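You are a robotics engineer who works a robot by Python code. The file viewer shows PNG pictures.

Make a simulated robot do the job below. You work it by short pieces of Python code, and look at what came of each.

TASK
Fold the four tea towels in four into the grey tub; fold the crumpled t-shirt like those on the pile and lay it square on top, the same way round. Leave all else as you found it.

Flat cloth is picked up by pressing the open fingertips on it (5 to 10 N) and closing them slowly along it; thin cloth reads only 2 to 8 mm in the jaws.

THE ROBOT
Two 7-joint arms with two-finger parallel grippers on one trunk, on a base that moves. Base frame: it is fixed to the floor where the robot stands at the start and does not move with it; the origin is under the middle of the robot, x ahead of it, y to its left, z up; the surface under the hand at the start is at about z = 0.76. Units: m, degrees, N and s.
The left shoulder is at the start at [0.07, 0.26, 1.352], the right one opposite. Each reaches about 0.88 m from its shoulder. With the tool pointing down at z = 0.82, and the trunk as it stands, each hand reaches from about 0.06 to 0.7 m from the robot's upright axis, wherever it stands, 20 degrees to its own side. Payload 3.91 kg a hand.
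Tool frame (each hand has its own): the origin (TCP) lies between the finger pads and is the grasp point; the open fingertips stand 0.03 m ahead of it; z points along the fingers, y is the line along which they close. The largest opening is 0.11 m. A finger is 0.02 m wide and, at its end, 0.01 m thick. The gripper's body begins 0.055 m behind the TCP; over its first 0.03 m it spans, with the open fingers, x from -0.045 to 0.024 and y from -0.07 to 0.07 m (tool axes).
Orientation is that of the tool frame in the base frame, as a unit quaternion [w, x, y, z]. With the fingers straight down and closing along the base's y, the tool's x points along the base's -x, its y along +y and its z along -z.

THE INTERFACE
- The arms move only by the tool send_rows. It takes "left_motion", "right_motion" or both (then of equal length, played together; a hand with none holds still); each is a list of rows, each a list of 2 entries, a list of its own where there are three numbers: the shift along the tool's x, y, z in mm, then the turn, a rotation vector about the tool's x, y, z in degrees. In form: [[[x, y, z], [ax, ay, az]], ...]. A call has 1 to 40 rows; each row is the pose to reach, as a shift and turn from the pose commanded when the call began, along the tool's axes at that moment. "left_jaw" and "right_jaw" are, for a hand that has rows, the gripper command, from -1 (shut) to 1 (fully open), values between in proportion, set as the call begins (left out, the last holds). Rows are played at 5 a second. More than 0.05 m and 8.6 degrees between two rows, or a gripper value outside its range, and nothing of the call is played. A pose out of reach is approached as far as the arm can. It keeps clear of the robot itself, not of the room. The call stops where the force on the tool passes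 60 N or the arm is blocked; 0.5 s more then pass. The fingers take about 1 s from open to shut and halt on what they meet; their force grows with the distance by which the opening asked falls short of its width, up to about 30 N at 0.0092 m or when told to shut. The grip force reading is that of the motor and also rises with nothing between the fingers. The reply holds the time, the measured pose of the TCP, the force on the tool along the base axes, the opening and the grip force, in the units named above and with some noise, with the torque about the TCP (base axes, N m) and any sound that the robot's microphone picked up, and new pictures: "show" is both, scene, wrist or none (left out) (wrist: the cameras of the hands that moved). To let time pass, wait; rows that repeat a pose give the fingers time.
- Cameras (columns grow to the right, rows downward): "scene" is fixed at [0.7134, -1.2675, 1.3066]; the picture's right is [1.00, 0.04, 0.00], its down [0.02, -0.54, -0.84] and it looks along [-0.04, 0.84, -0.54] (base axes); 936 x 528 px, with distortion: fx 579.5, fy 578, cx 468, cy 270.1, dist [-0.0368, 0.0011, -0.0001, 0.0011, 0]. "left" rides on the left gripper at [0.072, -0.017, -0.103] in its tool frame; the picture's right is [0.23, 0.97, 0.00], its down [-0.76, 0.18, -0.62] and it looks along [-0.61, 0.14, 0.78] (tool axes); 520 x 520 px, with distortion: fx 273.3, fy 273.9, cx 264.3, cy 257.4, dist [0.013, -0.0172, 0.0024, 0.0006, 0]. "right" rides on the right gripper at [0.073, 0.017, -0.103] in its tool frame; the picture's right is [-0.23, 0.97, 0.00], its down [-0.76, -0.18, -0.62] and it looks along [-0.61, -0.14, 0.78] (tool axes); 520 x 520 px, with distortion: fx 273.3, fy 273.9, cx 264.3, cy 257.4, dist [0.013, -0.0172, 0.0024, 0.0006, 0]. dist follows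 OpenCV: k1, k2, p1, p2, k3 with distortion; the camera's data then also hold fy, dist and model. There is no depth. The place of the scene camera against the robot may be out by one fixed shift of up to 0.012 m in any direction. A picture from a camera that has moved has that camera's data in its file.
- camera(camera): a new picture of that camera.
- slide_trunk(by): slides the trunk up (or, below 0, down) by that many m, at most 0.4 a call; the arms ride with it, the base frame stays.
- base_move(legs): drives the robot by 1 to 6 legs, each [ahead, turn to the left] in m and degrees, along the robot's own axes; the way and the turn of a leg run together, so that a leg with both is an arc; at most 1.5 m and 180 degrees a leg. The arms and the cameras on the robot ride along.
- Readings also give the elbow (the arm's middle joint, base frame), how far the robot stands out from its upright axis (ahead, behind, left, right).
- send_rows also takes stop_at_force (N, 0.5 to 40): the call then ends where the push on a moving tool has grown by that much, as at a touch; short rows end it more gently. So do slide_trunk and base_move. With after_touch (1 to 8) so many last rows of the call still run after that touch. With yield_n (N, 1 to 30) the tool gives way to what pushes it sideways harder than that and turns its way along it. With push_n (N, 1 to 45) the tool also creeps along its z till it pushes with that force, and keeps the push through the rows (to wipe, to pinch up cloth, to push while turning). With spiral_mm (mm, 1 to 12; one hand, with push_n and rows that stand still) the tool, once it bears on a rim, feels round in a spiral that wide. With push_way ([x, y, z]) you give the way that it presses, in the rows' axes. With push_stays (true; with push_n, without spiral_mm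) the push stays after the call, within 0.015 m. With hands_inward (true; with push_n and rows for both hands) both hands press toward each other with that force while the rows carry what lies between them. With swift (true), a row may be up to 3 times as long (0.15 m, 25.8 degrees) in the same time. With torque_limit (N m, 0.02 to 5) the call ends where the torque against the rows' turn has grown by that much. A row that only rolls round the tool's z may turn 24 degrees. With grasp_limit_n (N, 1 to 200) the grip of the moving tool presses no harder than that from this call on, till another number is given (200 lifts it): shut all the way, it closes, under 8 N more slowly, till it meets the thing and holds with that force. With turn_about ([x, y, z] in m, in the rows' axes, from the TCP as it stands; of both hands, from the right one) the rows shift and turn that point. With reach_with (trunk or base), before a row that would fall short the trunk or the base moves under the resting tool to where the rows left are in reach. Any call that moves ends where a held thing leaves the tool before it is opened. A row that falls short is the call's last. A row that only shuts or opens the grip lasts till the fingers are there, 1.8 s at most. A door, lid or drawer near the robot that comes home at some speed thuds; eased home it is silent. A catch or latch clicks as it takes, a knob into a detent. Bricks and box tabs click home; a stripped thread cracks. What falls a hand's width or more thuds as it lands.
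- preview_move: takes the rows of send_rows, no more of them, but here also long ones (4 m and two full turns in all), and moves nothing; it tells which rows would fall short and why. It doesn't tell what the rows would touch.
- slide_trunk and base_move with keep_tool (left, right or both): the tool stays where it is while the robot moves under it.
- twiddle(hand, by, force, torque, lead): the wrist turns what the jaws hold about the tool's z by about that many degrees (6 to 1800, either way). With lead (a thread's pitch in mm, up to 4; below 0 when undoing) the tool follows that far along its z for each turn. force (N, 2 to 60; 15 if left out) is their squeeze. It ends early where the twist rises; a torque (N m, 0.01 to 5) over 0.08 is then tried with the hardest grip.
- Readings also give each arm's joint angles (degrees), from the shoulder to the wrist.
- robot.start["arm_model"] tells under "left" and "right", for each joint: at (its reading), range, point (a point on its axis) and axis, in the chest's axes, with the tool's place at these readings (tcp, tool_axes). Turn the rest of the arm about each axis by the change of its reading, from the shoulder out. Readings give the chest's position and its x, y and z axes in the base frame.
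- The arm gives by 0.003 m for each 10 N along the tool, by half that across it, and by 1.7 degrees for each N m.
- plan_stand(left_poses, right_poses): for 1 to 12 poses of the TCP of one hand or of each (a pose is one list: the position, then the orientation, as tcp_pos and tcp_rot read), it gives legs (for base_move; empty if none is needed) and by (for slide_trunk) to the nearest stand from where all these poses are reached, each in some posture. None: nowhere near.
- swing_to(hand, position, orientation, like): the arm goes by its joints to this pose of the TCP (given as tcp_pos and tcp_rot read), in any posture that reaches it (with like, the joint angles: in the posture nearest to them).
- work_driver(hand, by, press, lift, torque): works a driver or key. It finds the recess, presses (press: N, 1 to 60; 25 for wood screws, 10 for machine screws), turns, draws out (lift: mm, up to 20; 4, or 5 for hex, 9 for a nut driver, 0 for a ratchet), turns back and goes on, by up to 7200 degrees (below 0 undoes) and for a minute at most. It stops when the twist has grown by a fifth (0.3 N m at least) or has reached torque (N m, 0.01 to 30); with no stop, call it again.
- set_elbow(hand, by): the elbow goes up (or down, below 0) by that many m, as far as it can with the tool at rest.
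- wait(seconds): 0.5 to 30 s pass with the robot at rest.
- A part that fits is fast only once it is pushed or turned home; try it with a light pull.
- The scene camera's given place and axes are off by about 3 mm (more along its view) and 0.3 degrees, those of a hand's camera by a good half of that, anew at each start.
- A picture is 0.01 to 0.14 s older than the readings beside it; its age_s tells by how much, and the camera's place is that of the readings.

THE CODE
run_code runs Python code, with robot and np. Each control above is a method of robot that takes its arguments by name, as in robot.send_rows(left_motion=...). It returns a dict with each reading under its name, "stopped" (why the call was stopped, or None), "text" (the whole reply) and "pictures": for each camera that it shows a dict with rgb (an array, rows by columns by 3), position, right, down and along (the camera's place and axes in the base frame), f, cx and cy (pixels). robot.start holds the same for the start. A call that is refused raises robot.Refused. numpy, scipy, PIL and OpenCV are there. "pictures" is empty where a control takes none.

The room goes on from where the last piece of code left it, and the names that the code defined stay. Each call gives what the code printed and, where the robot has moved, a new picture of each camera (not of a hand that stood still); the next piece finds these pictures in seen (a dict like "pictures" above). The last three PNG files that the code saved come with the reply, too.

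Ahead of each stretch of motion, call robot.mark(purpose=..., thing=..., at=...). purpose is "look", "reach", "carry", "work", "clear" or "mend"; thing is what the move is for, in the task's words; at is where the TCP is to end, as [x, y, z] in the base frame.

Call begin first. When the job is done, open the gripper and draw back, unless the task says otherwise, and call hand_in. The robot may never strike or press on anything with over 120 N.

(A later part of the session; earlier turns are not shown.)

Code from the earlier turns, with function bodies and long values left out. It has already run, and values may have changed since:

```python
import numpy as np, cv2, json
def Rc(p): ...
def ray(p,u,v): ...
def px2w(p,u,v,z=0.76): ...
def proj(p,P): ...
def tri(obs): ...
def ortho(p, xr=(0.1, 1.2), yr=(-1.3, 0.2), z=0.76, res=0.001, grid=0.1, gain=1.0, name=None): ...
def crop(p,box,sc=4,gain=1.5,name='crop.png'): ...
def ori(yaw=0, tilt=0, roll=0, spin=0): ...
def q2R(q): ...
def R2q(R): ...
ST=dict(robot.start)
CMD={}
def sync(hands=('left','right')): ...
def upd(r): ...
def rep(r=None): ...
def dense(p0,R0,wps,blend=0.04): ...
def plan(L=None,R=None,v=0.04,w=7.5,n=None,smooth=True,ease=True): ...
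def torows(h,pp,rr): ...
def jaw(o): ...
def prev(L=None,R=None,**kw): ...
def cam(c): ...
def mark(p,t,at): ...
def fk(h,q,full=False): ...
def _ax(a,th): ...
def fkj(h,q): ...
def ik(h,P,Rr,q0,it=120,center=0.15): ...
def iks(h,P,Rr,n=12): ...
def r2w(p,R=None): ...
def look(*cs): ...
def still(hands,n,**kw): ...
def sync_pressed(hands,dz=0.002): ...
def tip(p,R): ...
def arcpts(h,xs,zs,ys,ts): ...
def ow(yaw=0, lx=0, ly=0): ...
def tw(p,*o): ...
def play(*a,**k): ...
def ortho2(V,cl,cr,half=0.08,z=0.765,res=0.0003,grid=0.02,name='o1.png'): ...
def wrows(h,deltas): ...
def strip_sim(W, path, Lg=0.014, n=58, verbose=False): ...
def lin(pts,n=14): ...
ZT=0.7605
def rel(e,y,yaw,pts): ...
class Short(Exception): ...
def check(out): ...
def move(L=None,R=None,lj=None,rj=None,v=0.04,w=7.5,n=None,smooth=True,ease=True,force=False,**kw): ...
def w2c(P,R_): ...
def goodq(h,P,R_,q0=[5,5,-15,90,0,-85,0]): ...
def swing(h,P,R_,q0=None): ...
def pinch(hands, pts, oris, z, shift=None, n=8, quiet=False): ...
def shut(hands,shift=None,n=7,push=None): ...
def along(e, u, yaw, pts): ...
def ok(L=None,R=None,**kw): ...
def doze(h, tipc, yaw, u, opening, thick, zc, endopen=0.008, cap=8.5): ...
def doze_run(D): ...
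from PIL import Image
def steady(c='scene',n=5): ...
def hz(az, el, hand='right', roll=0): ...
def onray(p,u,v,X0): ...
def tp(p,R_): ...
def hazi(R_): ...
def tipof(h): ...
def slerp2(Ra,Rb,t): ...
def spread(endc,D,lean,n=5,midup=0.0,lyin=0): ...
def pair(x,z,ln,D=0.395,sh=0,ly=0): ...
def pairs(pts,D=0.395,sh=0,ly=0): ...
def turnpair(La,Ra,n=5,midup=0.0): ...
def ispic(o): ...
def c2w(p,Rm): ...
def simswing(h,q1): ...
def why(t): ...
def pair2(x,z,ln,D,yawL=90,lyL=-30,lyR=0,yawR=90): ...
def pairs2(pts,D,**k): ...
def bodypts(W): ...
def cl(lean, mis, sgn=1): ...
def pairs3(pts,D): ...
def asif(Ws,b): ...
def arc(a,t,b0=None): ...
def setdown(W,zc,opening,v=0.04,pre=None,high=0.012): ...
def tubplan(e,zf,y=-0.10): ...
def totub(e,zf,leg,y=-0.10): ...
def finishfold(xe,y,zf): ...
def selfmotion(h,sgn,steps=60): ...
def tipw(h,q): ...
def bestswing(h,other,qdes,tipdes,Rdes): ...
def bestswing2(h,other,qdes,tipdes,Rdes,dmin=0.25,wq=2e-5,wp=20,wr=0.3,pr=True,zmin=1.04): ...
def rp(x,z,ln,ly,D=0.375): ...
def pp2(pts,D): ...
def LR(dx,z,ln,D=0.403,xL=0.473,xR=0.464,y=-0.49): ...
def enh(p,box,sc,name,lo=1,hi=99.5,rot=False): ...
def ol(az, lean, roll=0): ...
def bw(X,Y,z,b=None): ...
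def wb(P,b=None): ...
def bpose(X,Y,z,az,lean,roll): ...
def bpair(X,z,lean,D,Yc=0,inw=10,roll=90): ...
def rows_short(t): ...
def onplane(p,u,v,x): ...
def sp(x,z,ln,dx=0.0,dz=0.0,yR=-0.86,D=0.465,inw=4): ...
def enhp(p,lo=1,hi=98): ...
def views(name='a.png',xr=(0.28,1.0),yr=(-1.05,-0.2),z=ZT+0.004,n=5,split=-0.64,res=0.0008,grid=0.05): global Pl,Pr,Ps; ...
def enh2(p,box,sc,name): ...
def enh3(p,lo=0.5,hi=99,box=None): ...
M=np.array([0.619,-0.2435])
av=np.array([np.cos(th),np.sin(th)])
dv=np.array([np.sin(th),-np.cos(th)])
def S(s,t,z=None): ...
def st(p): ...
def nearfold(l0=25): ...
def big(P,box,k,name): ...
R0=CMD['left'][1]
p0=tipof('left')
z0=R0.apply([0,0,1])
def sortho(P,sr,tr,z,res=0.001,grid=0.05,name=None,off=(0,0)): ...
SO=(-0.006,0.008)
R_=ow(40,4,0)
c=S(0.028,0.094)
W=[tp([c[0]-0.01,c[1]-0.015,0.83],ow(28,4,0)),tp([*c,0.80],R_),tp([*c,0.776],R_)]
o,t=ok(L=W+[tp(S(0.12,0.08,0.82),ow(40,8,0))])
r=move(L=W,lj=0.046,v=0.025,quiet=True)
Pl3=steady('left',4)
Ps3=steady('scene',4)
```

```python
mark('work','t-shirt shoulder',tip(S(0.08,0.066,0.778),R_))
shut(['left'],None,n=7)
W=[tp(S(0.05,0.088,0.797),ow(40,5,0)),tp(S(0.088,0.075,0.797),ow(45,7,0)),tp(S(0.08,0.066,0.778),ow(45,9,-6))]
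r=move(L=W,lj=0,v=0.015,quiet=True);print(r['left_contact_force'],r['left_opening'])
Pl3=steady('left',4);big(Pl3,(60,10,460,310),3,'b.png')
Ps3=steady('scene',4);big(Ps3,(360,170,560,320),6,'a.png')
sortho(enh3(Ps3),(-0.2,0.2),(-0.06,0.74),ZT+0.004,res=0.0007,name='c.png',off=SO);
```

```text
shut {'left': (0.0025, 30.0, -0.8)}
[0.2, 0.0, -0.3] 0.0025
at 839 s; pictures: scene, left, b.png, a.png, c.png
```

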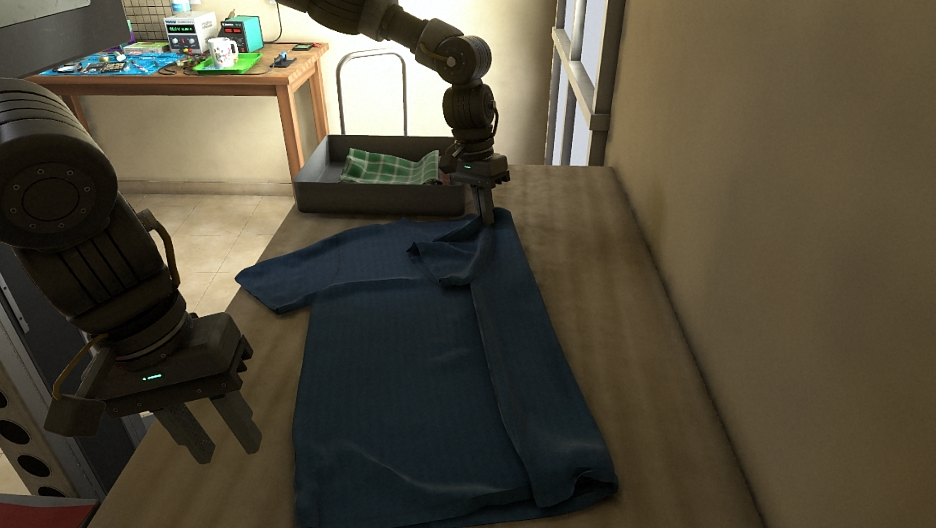

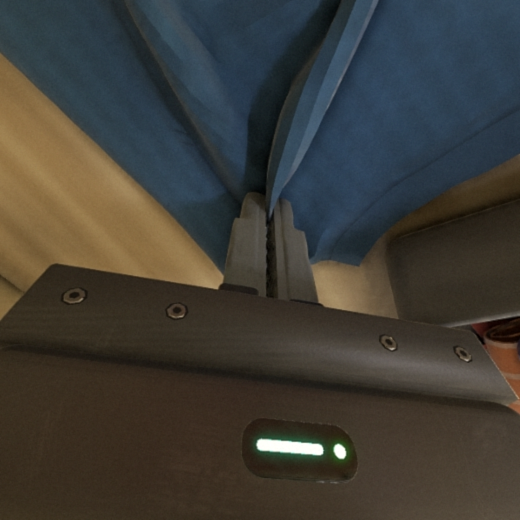

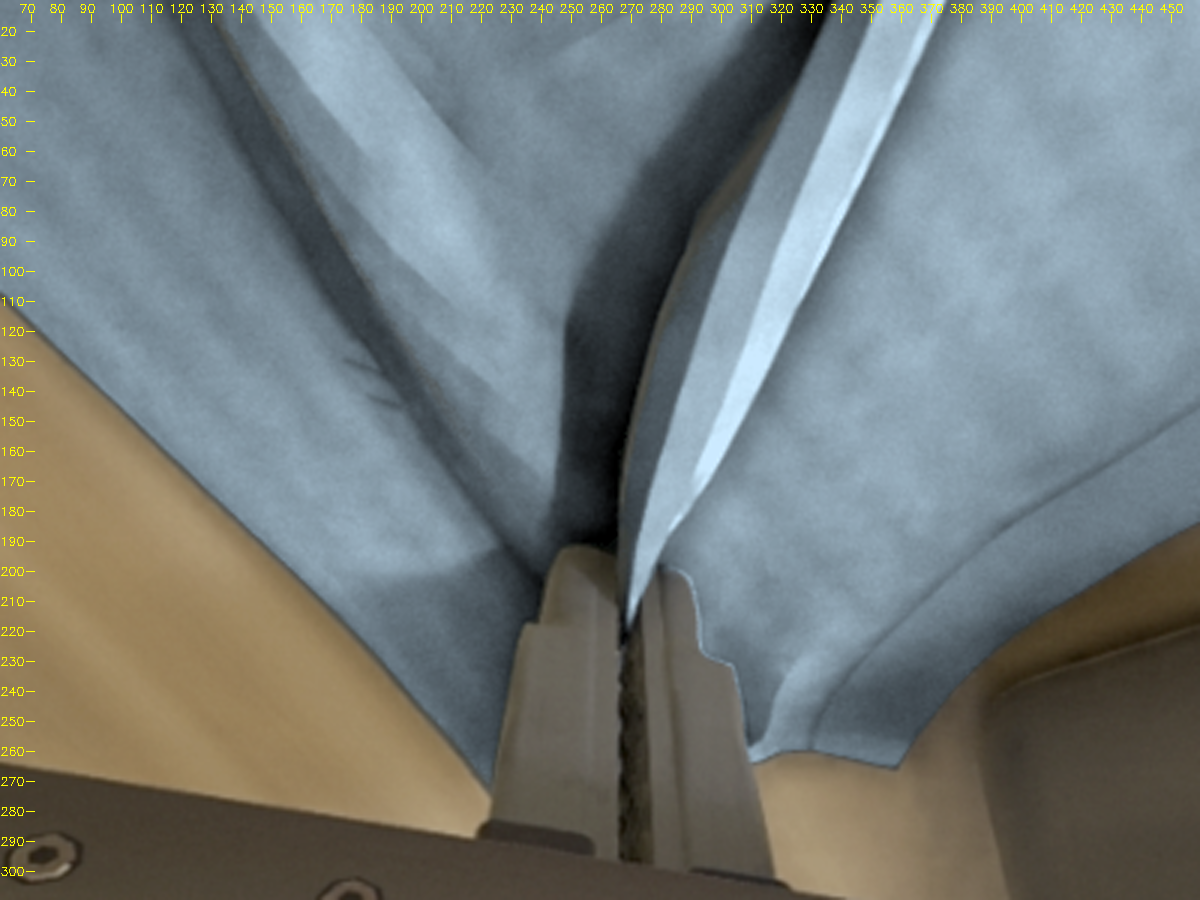

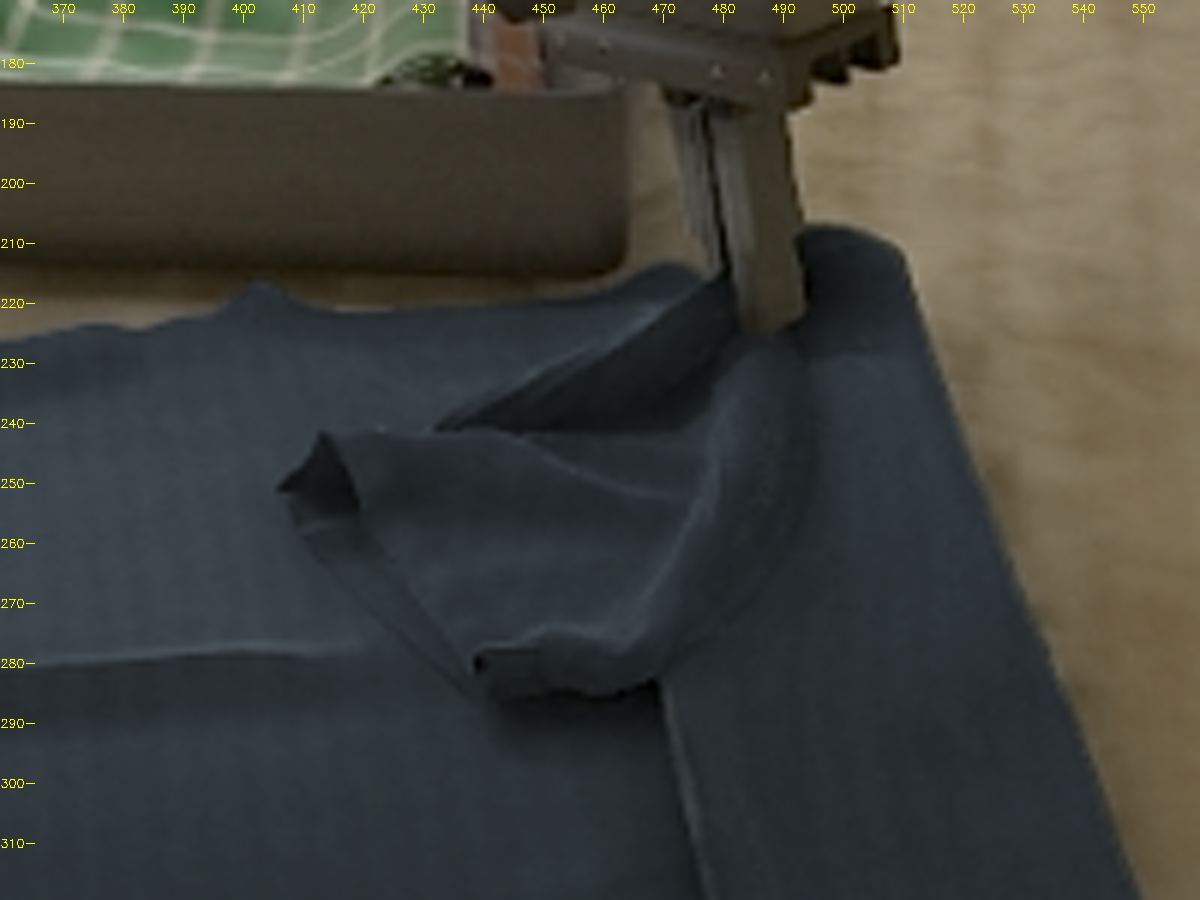

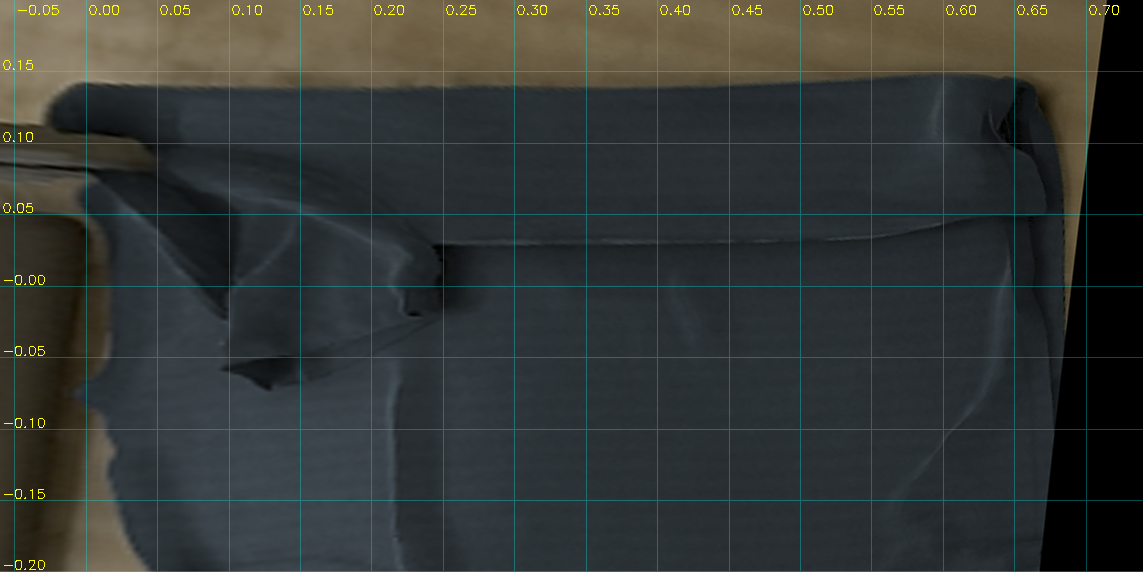

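```python
R0=CMD['left'][1];p0=tipof('left')
mark('clear','t-shirt',p0+[0,0,0.08])
move(L=[tp(p0+[0,0,0.002],R0)],lj=0.022,n=2,quiet=True)
move(L=[tp(p0+[-0.004,0.003,0.06],R0)],lj=0.022,v=0.025,quiet=True)
Ps4=steady('scene',4)
cL=S(-0.328,0.212);cR=S(-0.2,0.64)
L=[tp([0.56,-0.39,0.87],ow(10,4,0)),tp([0.42,-0.47,0.86],ow(-25,3,0)),tp([cL[0],cL[1]-0.01,0.815],ow(-39,3,3))]
R=[tp([0.50,-0.925,0.87],slerp2(CMD['right'][1],ow(99,3,0),0.4)),tp([0.515,-0.915,0.845],slerp2(CMD['right'][1],ow(99,3,0),0.8)),tp([*cR,0.815],ow(99,3,0))]
L2=[tp([*cL,0.76],ow(-39,3,3))]+[tp(S(s,0.212,z),ow(yw,lx,0)) for s,z,yw,lx in [(-0.295,0.84,-50,5),(-0.2,0.905,-70,5),(-0.1,0.91,-90,5),(-0.015,0.86,-108,8),(0.04,0.785,-120,10)]]
R2=[tp([*cR,0.76],ow(99,3,0))]+[tp(S(s,0.64,z),ow(99,ln,0)) for s,z,ln in [(-0.19,0.79,4),(-0.168,0.81,4),(-0.137,0.815,6),(-0.103,0.8,8),(-0.075,0.776,12)]]
o,t=ok(L=L+L2,R=R+R2);print(rows_short(t))
mark('reach','t-shirt',L[-1][0])
if o: r=move(L=L,R=R,lj=0.028,rj=0.028,quiet=True)
Pl=steady('left',5);Pr=steady('right',5);Ps=steady('scene',4)
a=sortho(enh3(Pl),(-0.42,-0.18),(0.08,0.34),ZT+0.003,res=0.0004,grid=0.02);b=sortho(enh3(Pr),(-0.30,-0.06),(0.50,0.76),ZT+0.003,res=0.0004,grid=0.02)
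Image.fromarray(np.hstack([a,b])).save('a.png')
sortho(enh3(Ps),(-0.42,0.2),(-0.06,0.74),ZT+0.004,res=0.0007,name='c.png',off=SO);
```

```text
left hand would fall short: row 12 joint 5, 7 at its end (1 is at the shoulder)
at 841 s; pictures: scene, left, a.png, c.png
```

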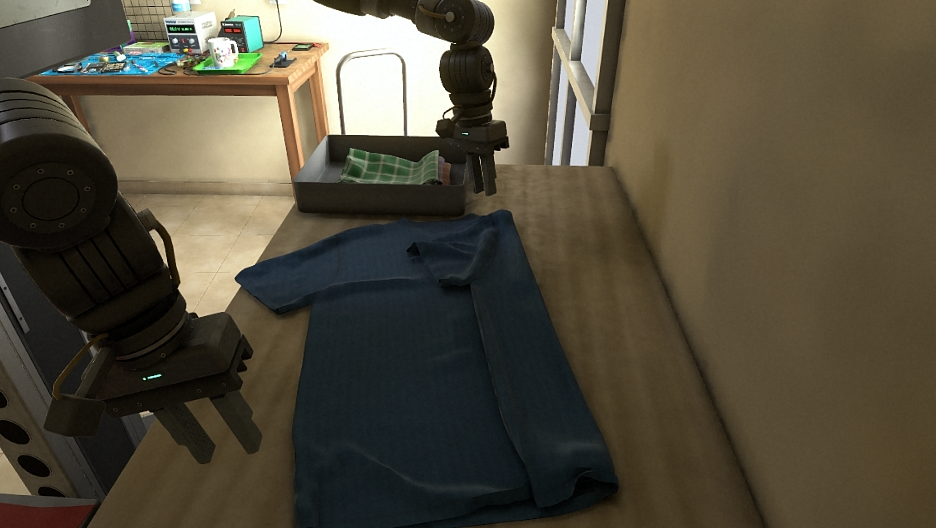

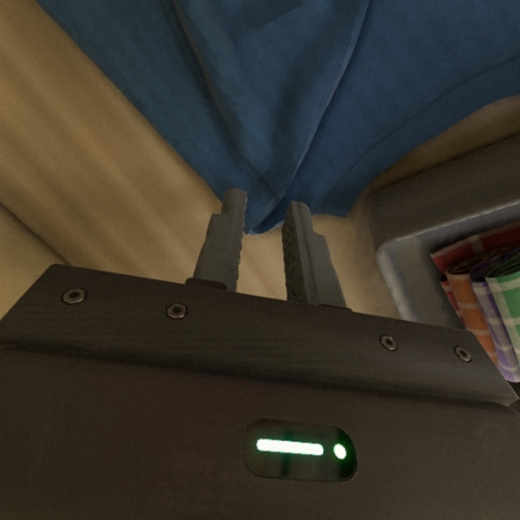

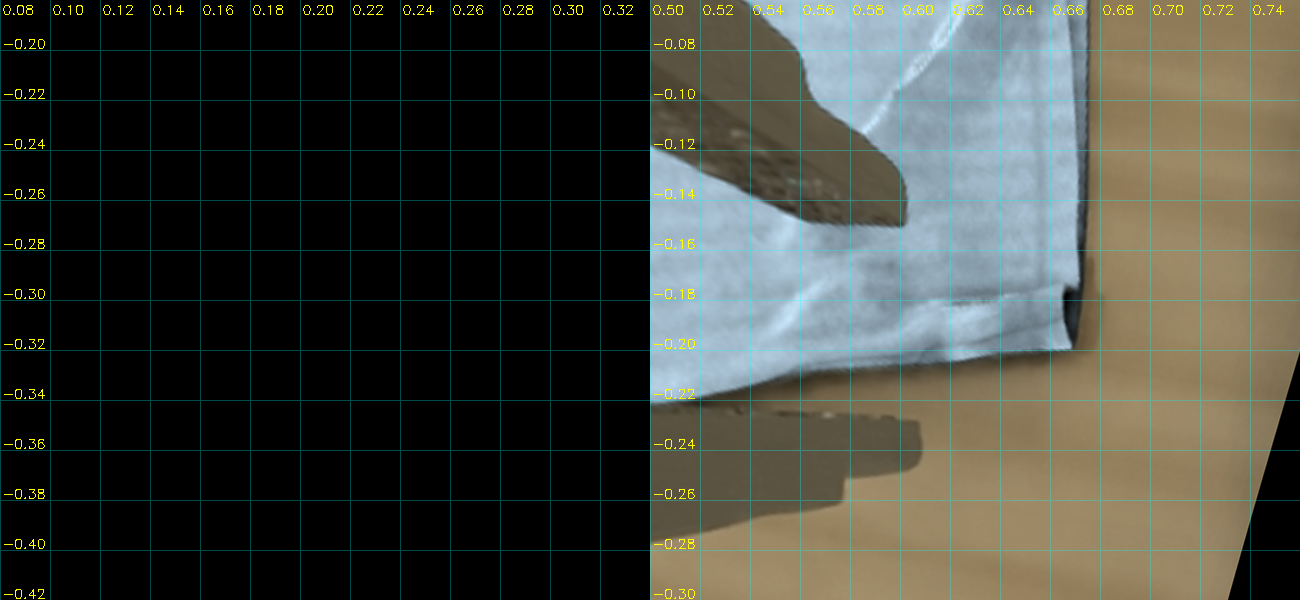

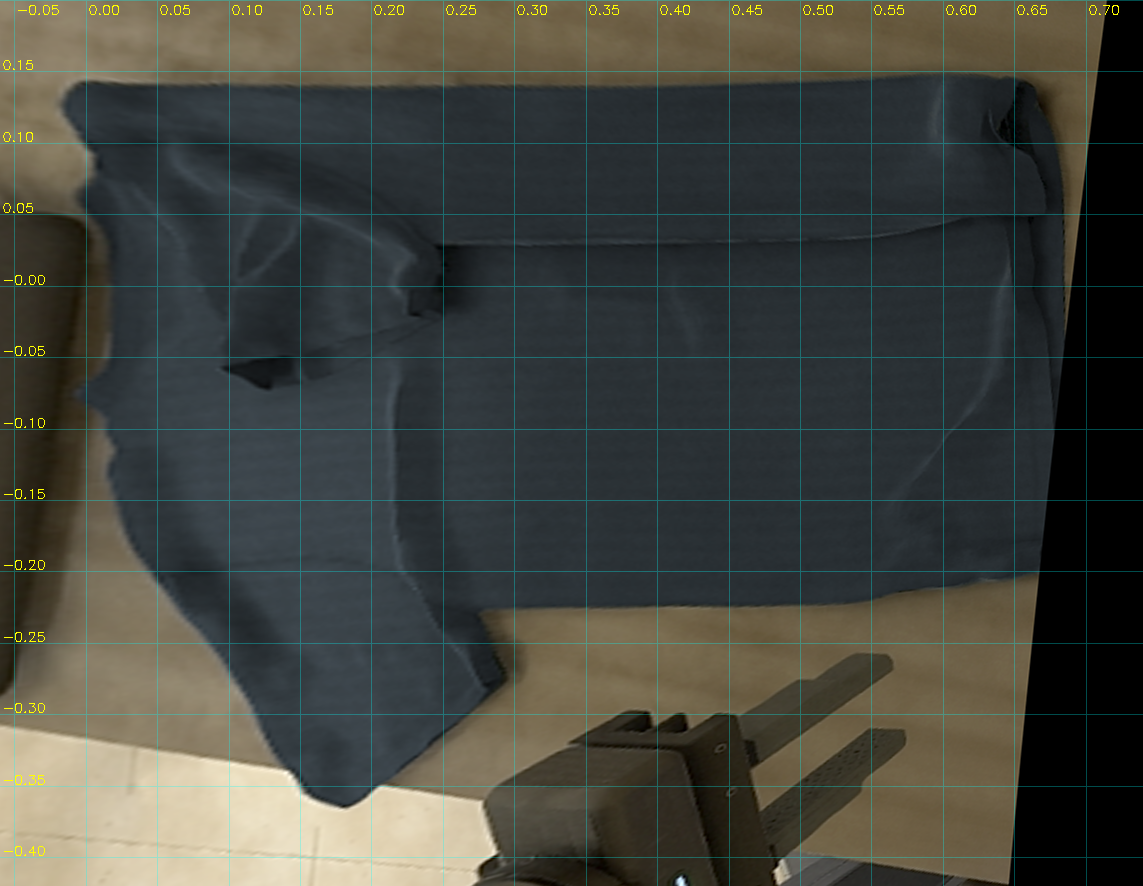

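```python
print(ST['left_joint angles'],ST['left_elbow'],ST['right_joint angles'])
print([j['range'] for j in robot.start['arm_model']['left']['joints']] if 'joints' in robot.start['arm_model']['left'] else robot.start['arm_model']['left'].keys())
def nf(y0,via,lx0=3,ly0=3):
    L=via+[tp([cL[0],cL[1]-0.01,0.815],ow(y0,lx0,ly0))]
    L2=[tp([*cL,0.76],ow(y0,lx0,ly0))]+[tp(S(s,0.212,z),ow(y0+(-120-y0)*f,lx,0)) for s,z,f,lx in [(-0.295,0.84,.13,5),(-0.2,0.905,.38,5),(-0.1,0.91,.63,5),(-0.015,0.86,.85,8),(0.04,0.785,1,10)]]
    return L,L2
for y0 in (-39,-55,-70):
  for nm,via in [('a',[tp([0.56,-0.39,0.87],ow(10,4,0)),tp([0.42,-0.47,0.86],ow(-25,3,0))]),('b',[tp([0.58,-0.38,0.87],ow(-20,4,0)),tp([0.42,-0.45,0.86],ow(-70,3,0))]),('c',[tp([0.56,-0.39,0.87],ow(10,4,-10)),tp([0.42,-0.47,0.86],ow(-25,0,-12))])]:
    L,L2=nf(y0,via);o,t=ok(L=L+L2);print(y0,nm,rows_short(t),len(plan(L+L2)['left'][0]),len(plan(L)['left'][0]))
```

```text
[68.3, 27.2, -77.9, 51.0, -67.8, -14.1, 157.4] [0.451, -0.162, 1.18] [77.5, 55.0, -99.8, 108.1, -61.6, -21.3, 36.6]
dict_keys(['at', 'range', 'point', 'axis', 'slides', 'tcp', 'tool_axes'])
-39 a left hand would fall short: row 12 joint 5, 7 at its end (1 is at the shoulder) 28 14
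-39 b OK 35 22
-39 c left hand would fall short: row 13 joint 5, 7 at its end (1 is at the shoulder) 28 14
-55 a OK 29 16
-55 b OK 35 20
-55 c OK 30 16
-70 a OK 31 17
-70 b OK 35 20
-70 c OK 31 18
at 841 s; pictures: scene
```

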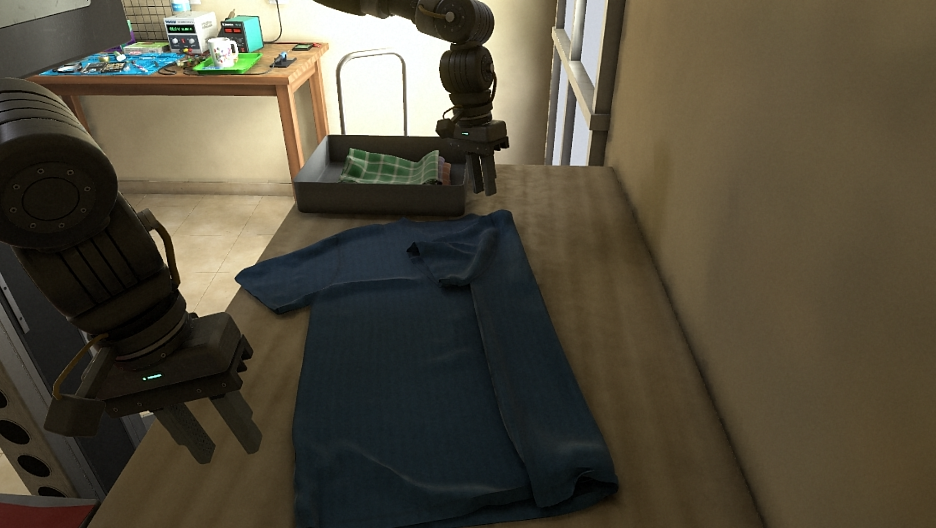

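```python
for y0 in (-45,-50,-55):
    L,L2=nf(y0,[tp([0.58,-0.38,0.87],ow(-5,4,0)),tp([0.42,-0.455,0.86],ow(y0+3,3,0))]);o,t=ok(L=L+L2,R=R+R2);print(y0,rows_short(t))
    if o: break
mark('reach','t-shirt',L[-1][0])
if o: r=move(L=L,R=R,lj=0.028,rj=0.028,quiet=True)
Pl=steady('left',5);Pr=steady('right',5);Ps=steady('scene',4)
a=sortho(enh3(Pl),(-0.42,-0.18),(0.08,0.34),ZT+0.003,res=0.0004,grid=0.02);b=sortho(enh3(Pr),(-0.30,-0.06),(0.50,0.76),ZT+0.003,res=0.0004,grid=0.02)
Image.fromarray(np.hstack([a,b])).save('a.png');print(ST['left_joint angles'],ST['right_joint angles'],ST['chest'] if 'chest' in ST else [k for k in ST if 'chest' in k])
```

```text
-45 OK
[75.7, -5.0, -120.1, 113.6, -73.2, -25.2, 169.8] [73.9, 39.7, -102.4, 83.9, -63.6, -11.9, 29.2] ['chest position', 'chest axes']
at 845 s; pictures: scene, right, left, a.png
```

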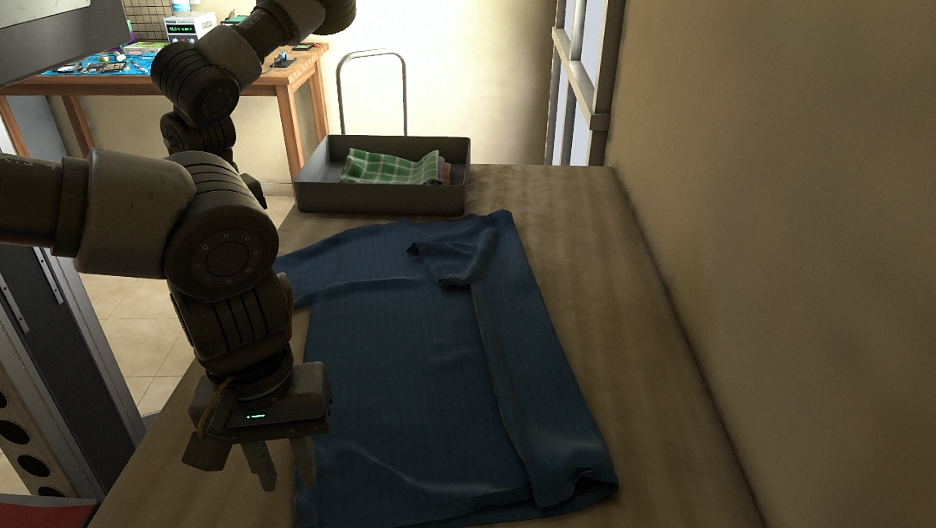

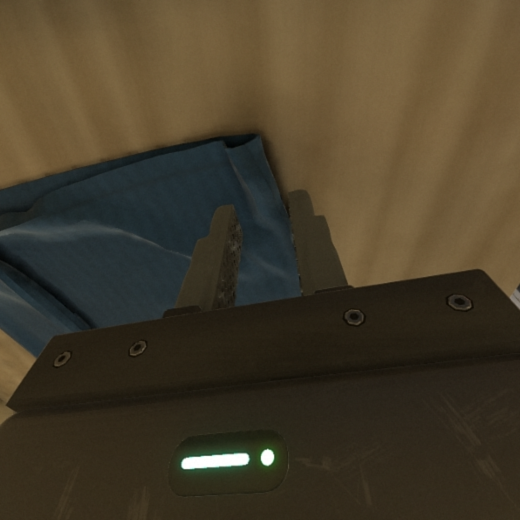

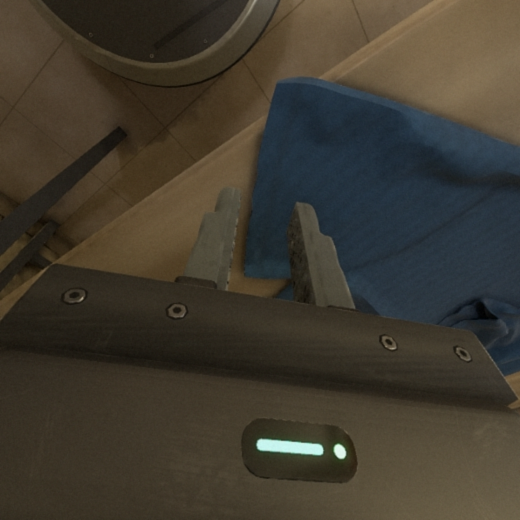

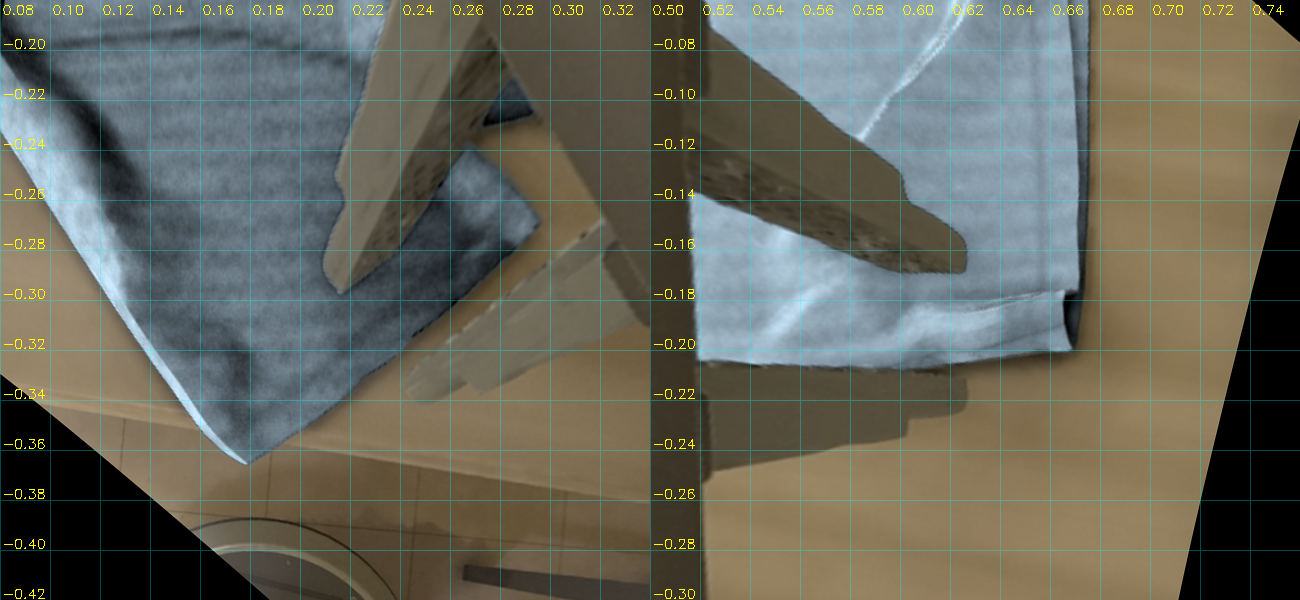

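```python
print(robot.start['arm_model']['left']['range'])
uL=0.774*av-0.634*dv;uL/=np.linalg.norm(uL);uR=av.copy()
yL=-46;uL=np.array([np.cos(np.radians(90+yL)),np.sin(np.radians(90+yL))])
cL=S(-0.3225,0.2165);cR=S(-0.1935,0.647)
Wd={'left':(cL,yL,uL,0.003),'right':(cR,99.2,uR,0.003)}
mark('reach','t-shirt',[cL[0],cL[1],0.7893])
out=setdown(Wd,0.7893,0.028)
Pl=steady('left',3);Pr=steady('right',3)
Image.fromarray(np.hstack([enh3(Pl)['rgb'][80:320,130:400],enh3(Pr)['rgb'][80:320,130:400]])).resize((1620,720),Image.LANCZOS).save('a.png')
```

```text
[[-66.0, 170.0], [-23.0, 147.0], [-147.0, 147.0], [2.0, 144.0], [-84.0, 84.0], [-115.0, 115.0], [-172.0, 172.0]]
  down left z 0.7918 Fz 4.2 centre of pressure toward inner finger -0.023 lean 4.5
  down right z 0.7919 Fz 6.8 centre of pressure toward inner finger -0.009 lean 4.5
at 847 s; pictures: scene, right, left, a.png
```

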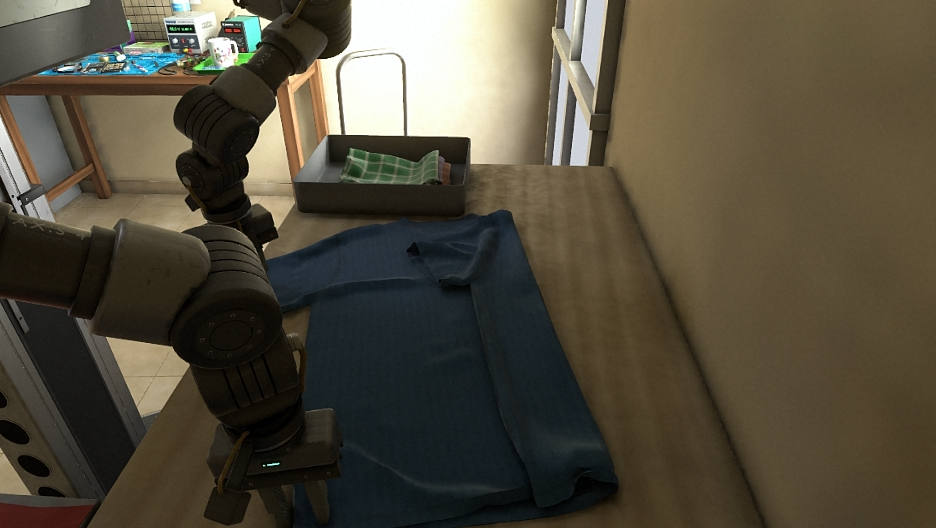

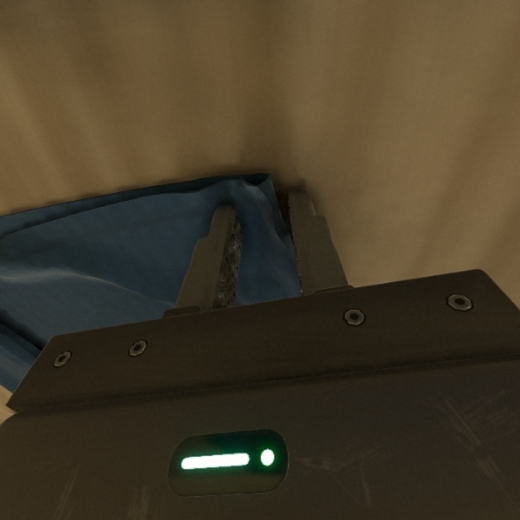

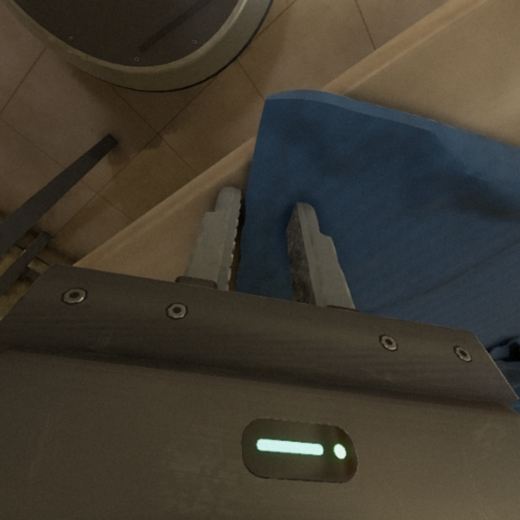

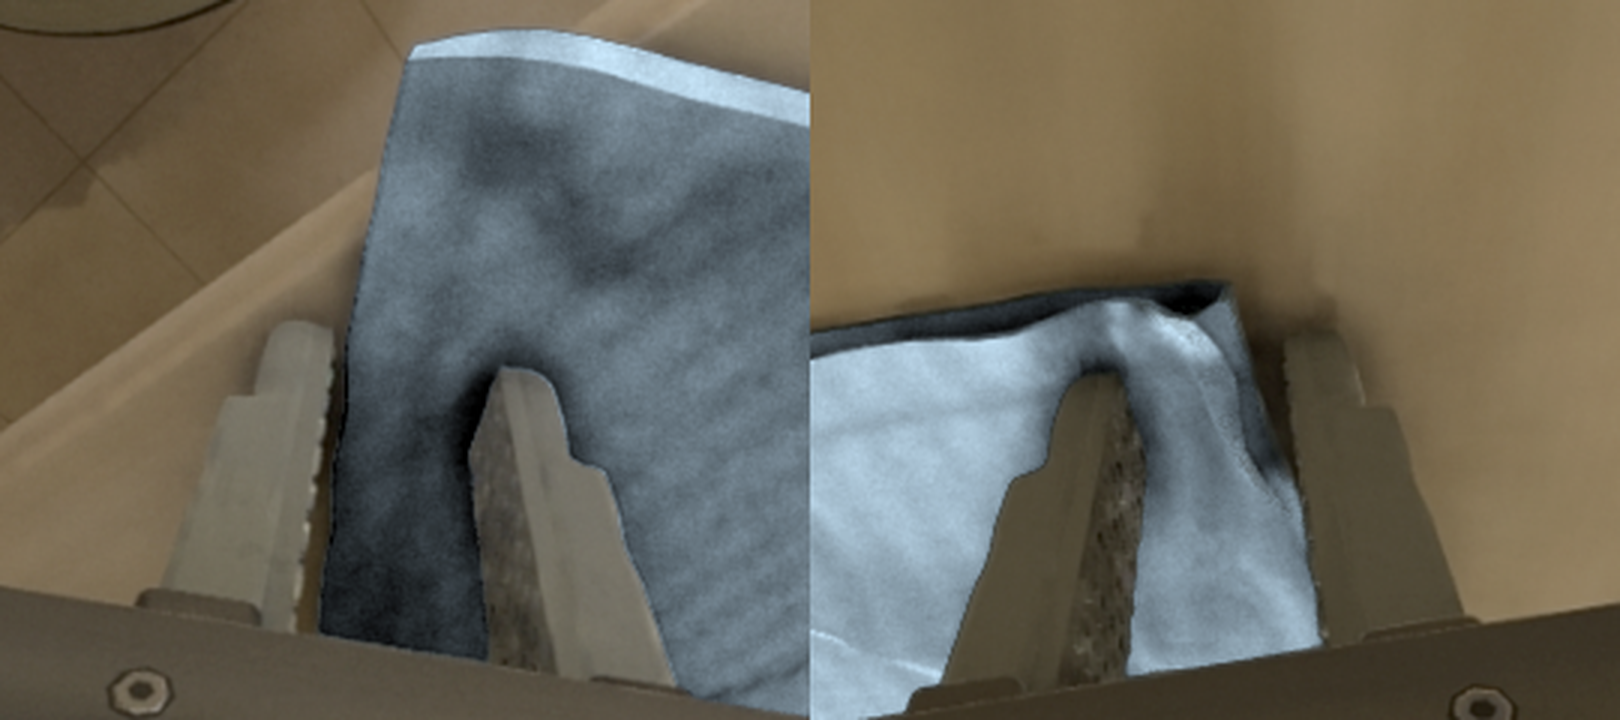

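```python
mark('work','t-shirt',[cL[0],cL[1],0.79])
doze_run({'left':doze('left',cL,yL,uL,0.028,0.003,0.789,endopen=0.005),'right':doze('right',cR,99.2,uR,0.028,0.003,0.7893,endopen=0.005)})
print(st(tipof('left')),st(tipof('right')))
L=[tp(S(-0.305,0.21,0.79),ow(-50,5,3)),tp(S(-0.283,0.21,0.838),ow(-56,3,0))]
R=[tp(S(-0.181,0.647,0.771),ow(99,6,0)),tp(S(-0.174,0.648,0.782),ow(99,4,0))]
mark('work','t-shirt',L[-1][0])
r=move(L=L,R=R,lj=0,rj=0,v=0.025,quiet=True,grasp_limit_n=200);print(r['left_opening'],r['right_opening'],r['left_contact_force'],r['right_contact_force'])
Pl=steady('left',3);Pr=steady('right',3)
Image.fromarray(np.hstack([enh3(Pl)['rgb'][:320],enh3(Pr)['rgb'][:320]])).resize((1560,480),Image.LANCZOS).save('a.png')
```

```text
shut {'left': (0.0027, 19.1, 2.7), 'right': (0.0025, 24.7, 5.3)}
[-0.313  0.21 ] [-0.182  0.647]
0.0025 0.0025 [-0.3, 0.6, -1.1] [-0.1, 0.5, 0.3]
at 852 s; pictures: scene, right, left, a.png
```

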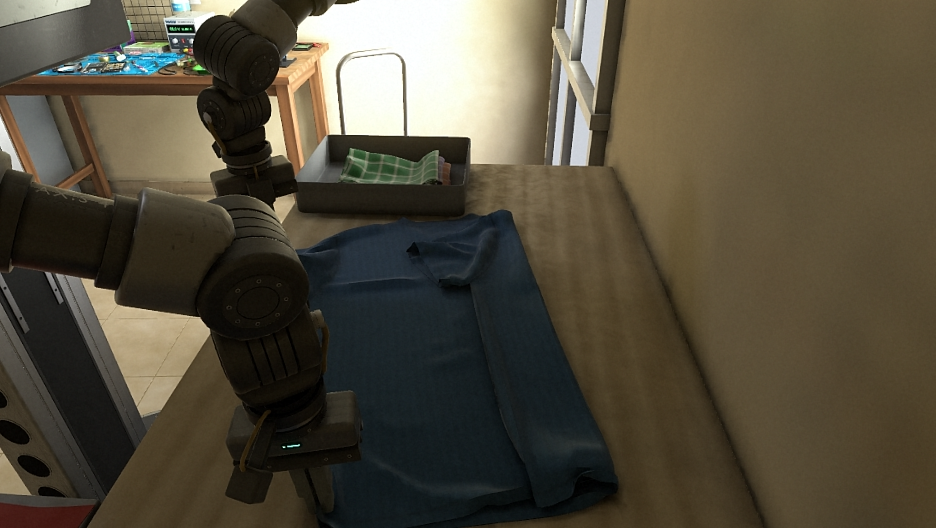

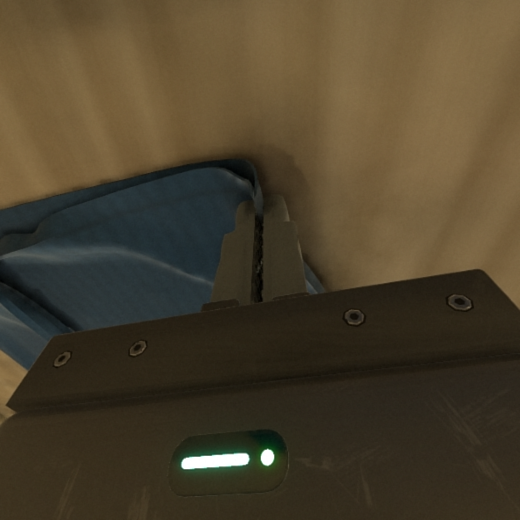

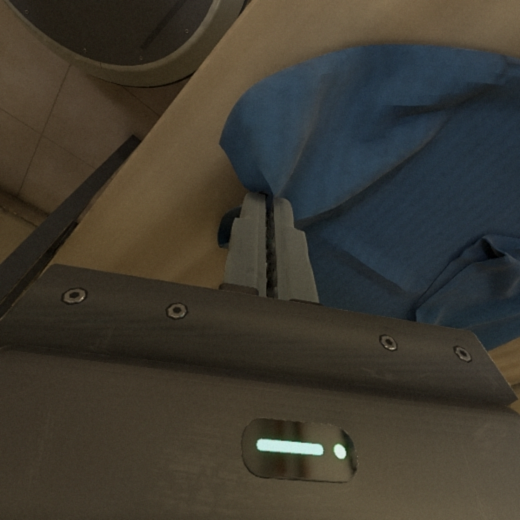

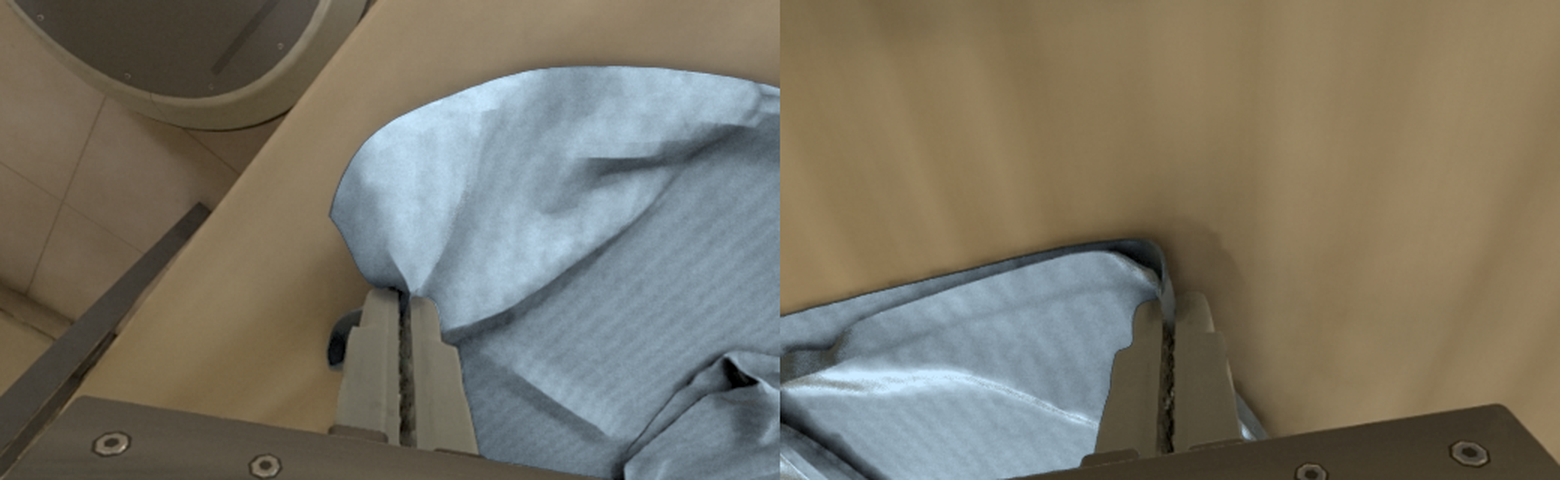

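```python
L=[tp(S(-0.215,0.21,0.902),ow(-70,2,0)),tp(S(-0.125,0.21,0.925),ow(-86,4,0)),tp(S(-0.04,0.21,0.892),ow(-100,4,0)),tp(S(0.008,0.212,0.84),ow(-112,0,0))]
R=[tp(S(-0.16,0.65,0.80),ow(99,3,0)),tp(S(-0.138,0.65,0.807),ow(99,0,0)),tp(S(-0.113,0.65,0.80),ow(99,-5,0)),tp(S(-0.10,0.65,0.789),ow(99,-10,0))]
o,t=ok(L=L,R=R);print(rows_short(t))
mark('work','t-shirt',L[-1][0])
r=move(L=L,R=R,lj=0,rj=0,v=0.03,quiet=True);print(r['left_opening'],r['right_opening'],r['left_contact_force'],r['right_contact_force'])
Pl=steady('left',3);Pr=steady('right',3);Ps=steady('scene',4)
Image.fromarray(np.hstack([enh3(Pl)['rgb'][:320],enh3(Pr)['rgb'][:320]])).resize((1560,480),Image.LANCZOS).save('a.png')
sortho(enh3(Ps),(-0.3,0.2),(-0.06,0.74),ZT+0.004,res=0.0007,name='c.png',off=SO);
```

```text
right hand would fall short: row 10 joint 3 at its end (1 is at the shoulder)
Traceback (most recent call last):
  File "code310", line 5, in <module>
    r=move(L=L,R=R,lj=0,rj=0,v=0.03,quiet=True);print(r['left_opening'],r['right_opening'],r['left_contact_force'],r['right_contact_force'])
  File "code49", line 13, in move
    if 'every row is in reach' not in t: raise Short(t)
                                         ^^^^^^^^^^^^^^
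Short: right hand would fall short: row 13, 14 (row 13: joint 3 at its end (1 is at the shoulder); short by 0.005 m and 1.0 degrees; another posture of the arm reaches the last pose; with reach_with the robot looks for a place from which the rows are in reach)
at 852 s; pictures: scene
```

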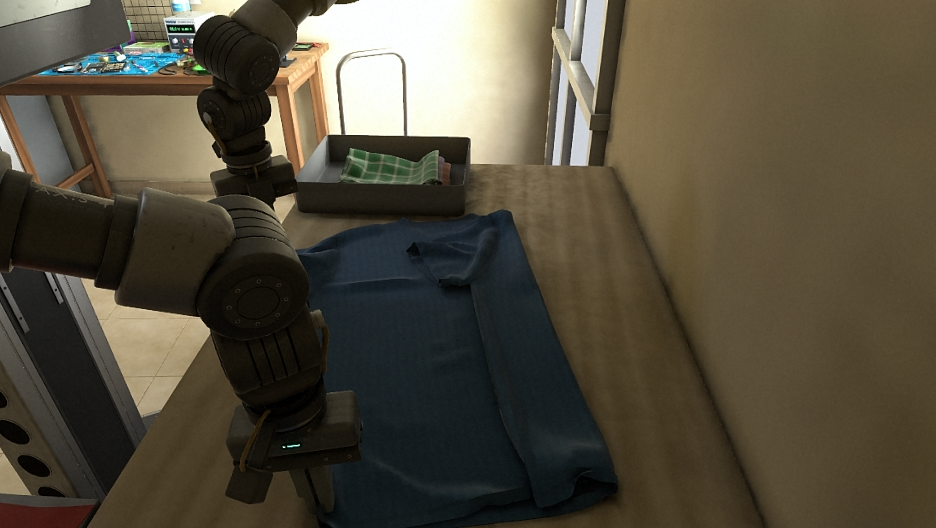

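```python
for ln in (0,3,6):
    R=[tp(S(-0.16,0.65,0.80),ow(99,4,0)),tp(S(-0.138,0.65,0.807),ow(99,ln,0)),tp(S(-0.113,0.65,0.80),ow(99,ln,0)),tp(S(-0.10,0.65,0.789),ow(99,ln,0))]
    o,t=ok(L=L+[tp(S(0.035,0.212,0.79),ow(-120,0,0))],R=R+[tp(S(-0.085,0.65,0.775),ow(99,ln,0))]);print(ln,rows_short(t))
    if o: break
mark('work','t-shirt',L[-1][0])
r=move(L=L,R=R,lj=0,rj=0,v=0.03,quiet=True);print(r['left_opening'],r['right_opening'],r['left_contact_force'],r['right_contact_force'])
Pl=steady('left',3);Pr=steady('right',3);Ps=steady('scene',4)
Image.fromarray(np.hstack([enh3(Pl)['rgb'][:320],enh3(Pr)['rgb'][:320]])).resize((1560,480),Image.LANCZOS).save('a.png')
sortho(enh3(Ps),(-0.3,0.2),(-0.06,0.74),ZT+0.004,res=0.0007,name='c.png',off=SO);
```

```text
0 OK
0.0027 0.0025 [-0.5, 0.6, -1.0] [-0.3, 0.6, 0.6]
at 855 s; pictures: scene, right, left, a.png, c.png
```

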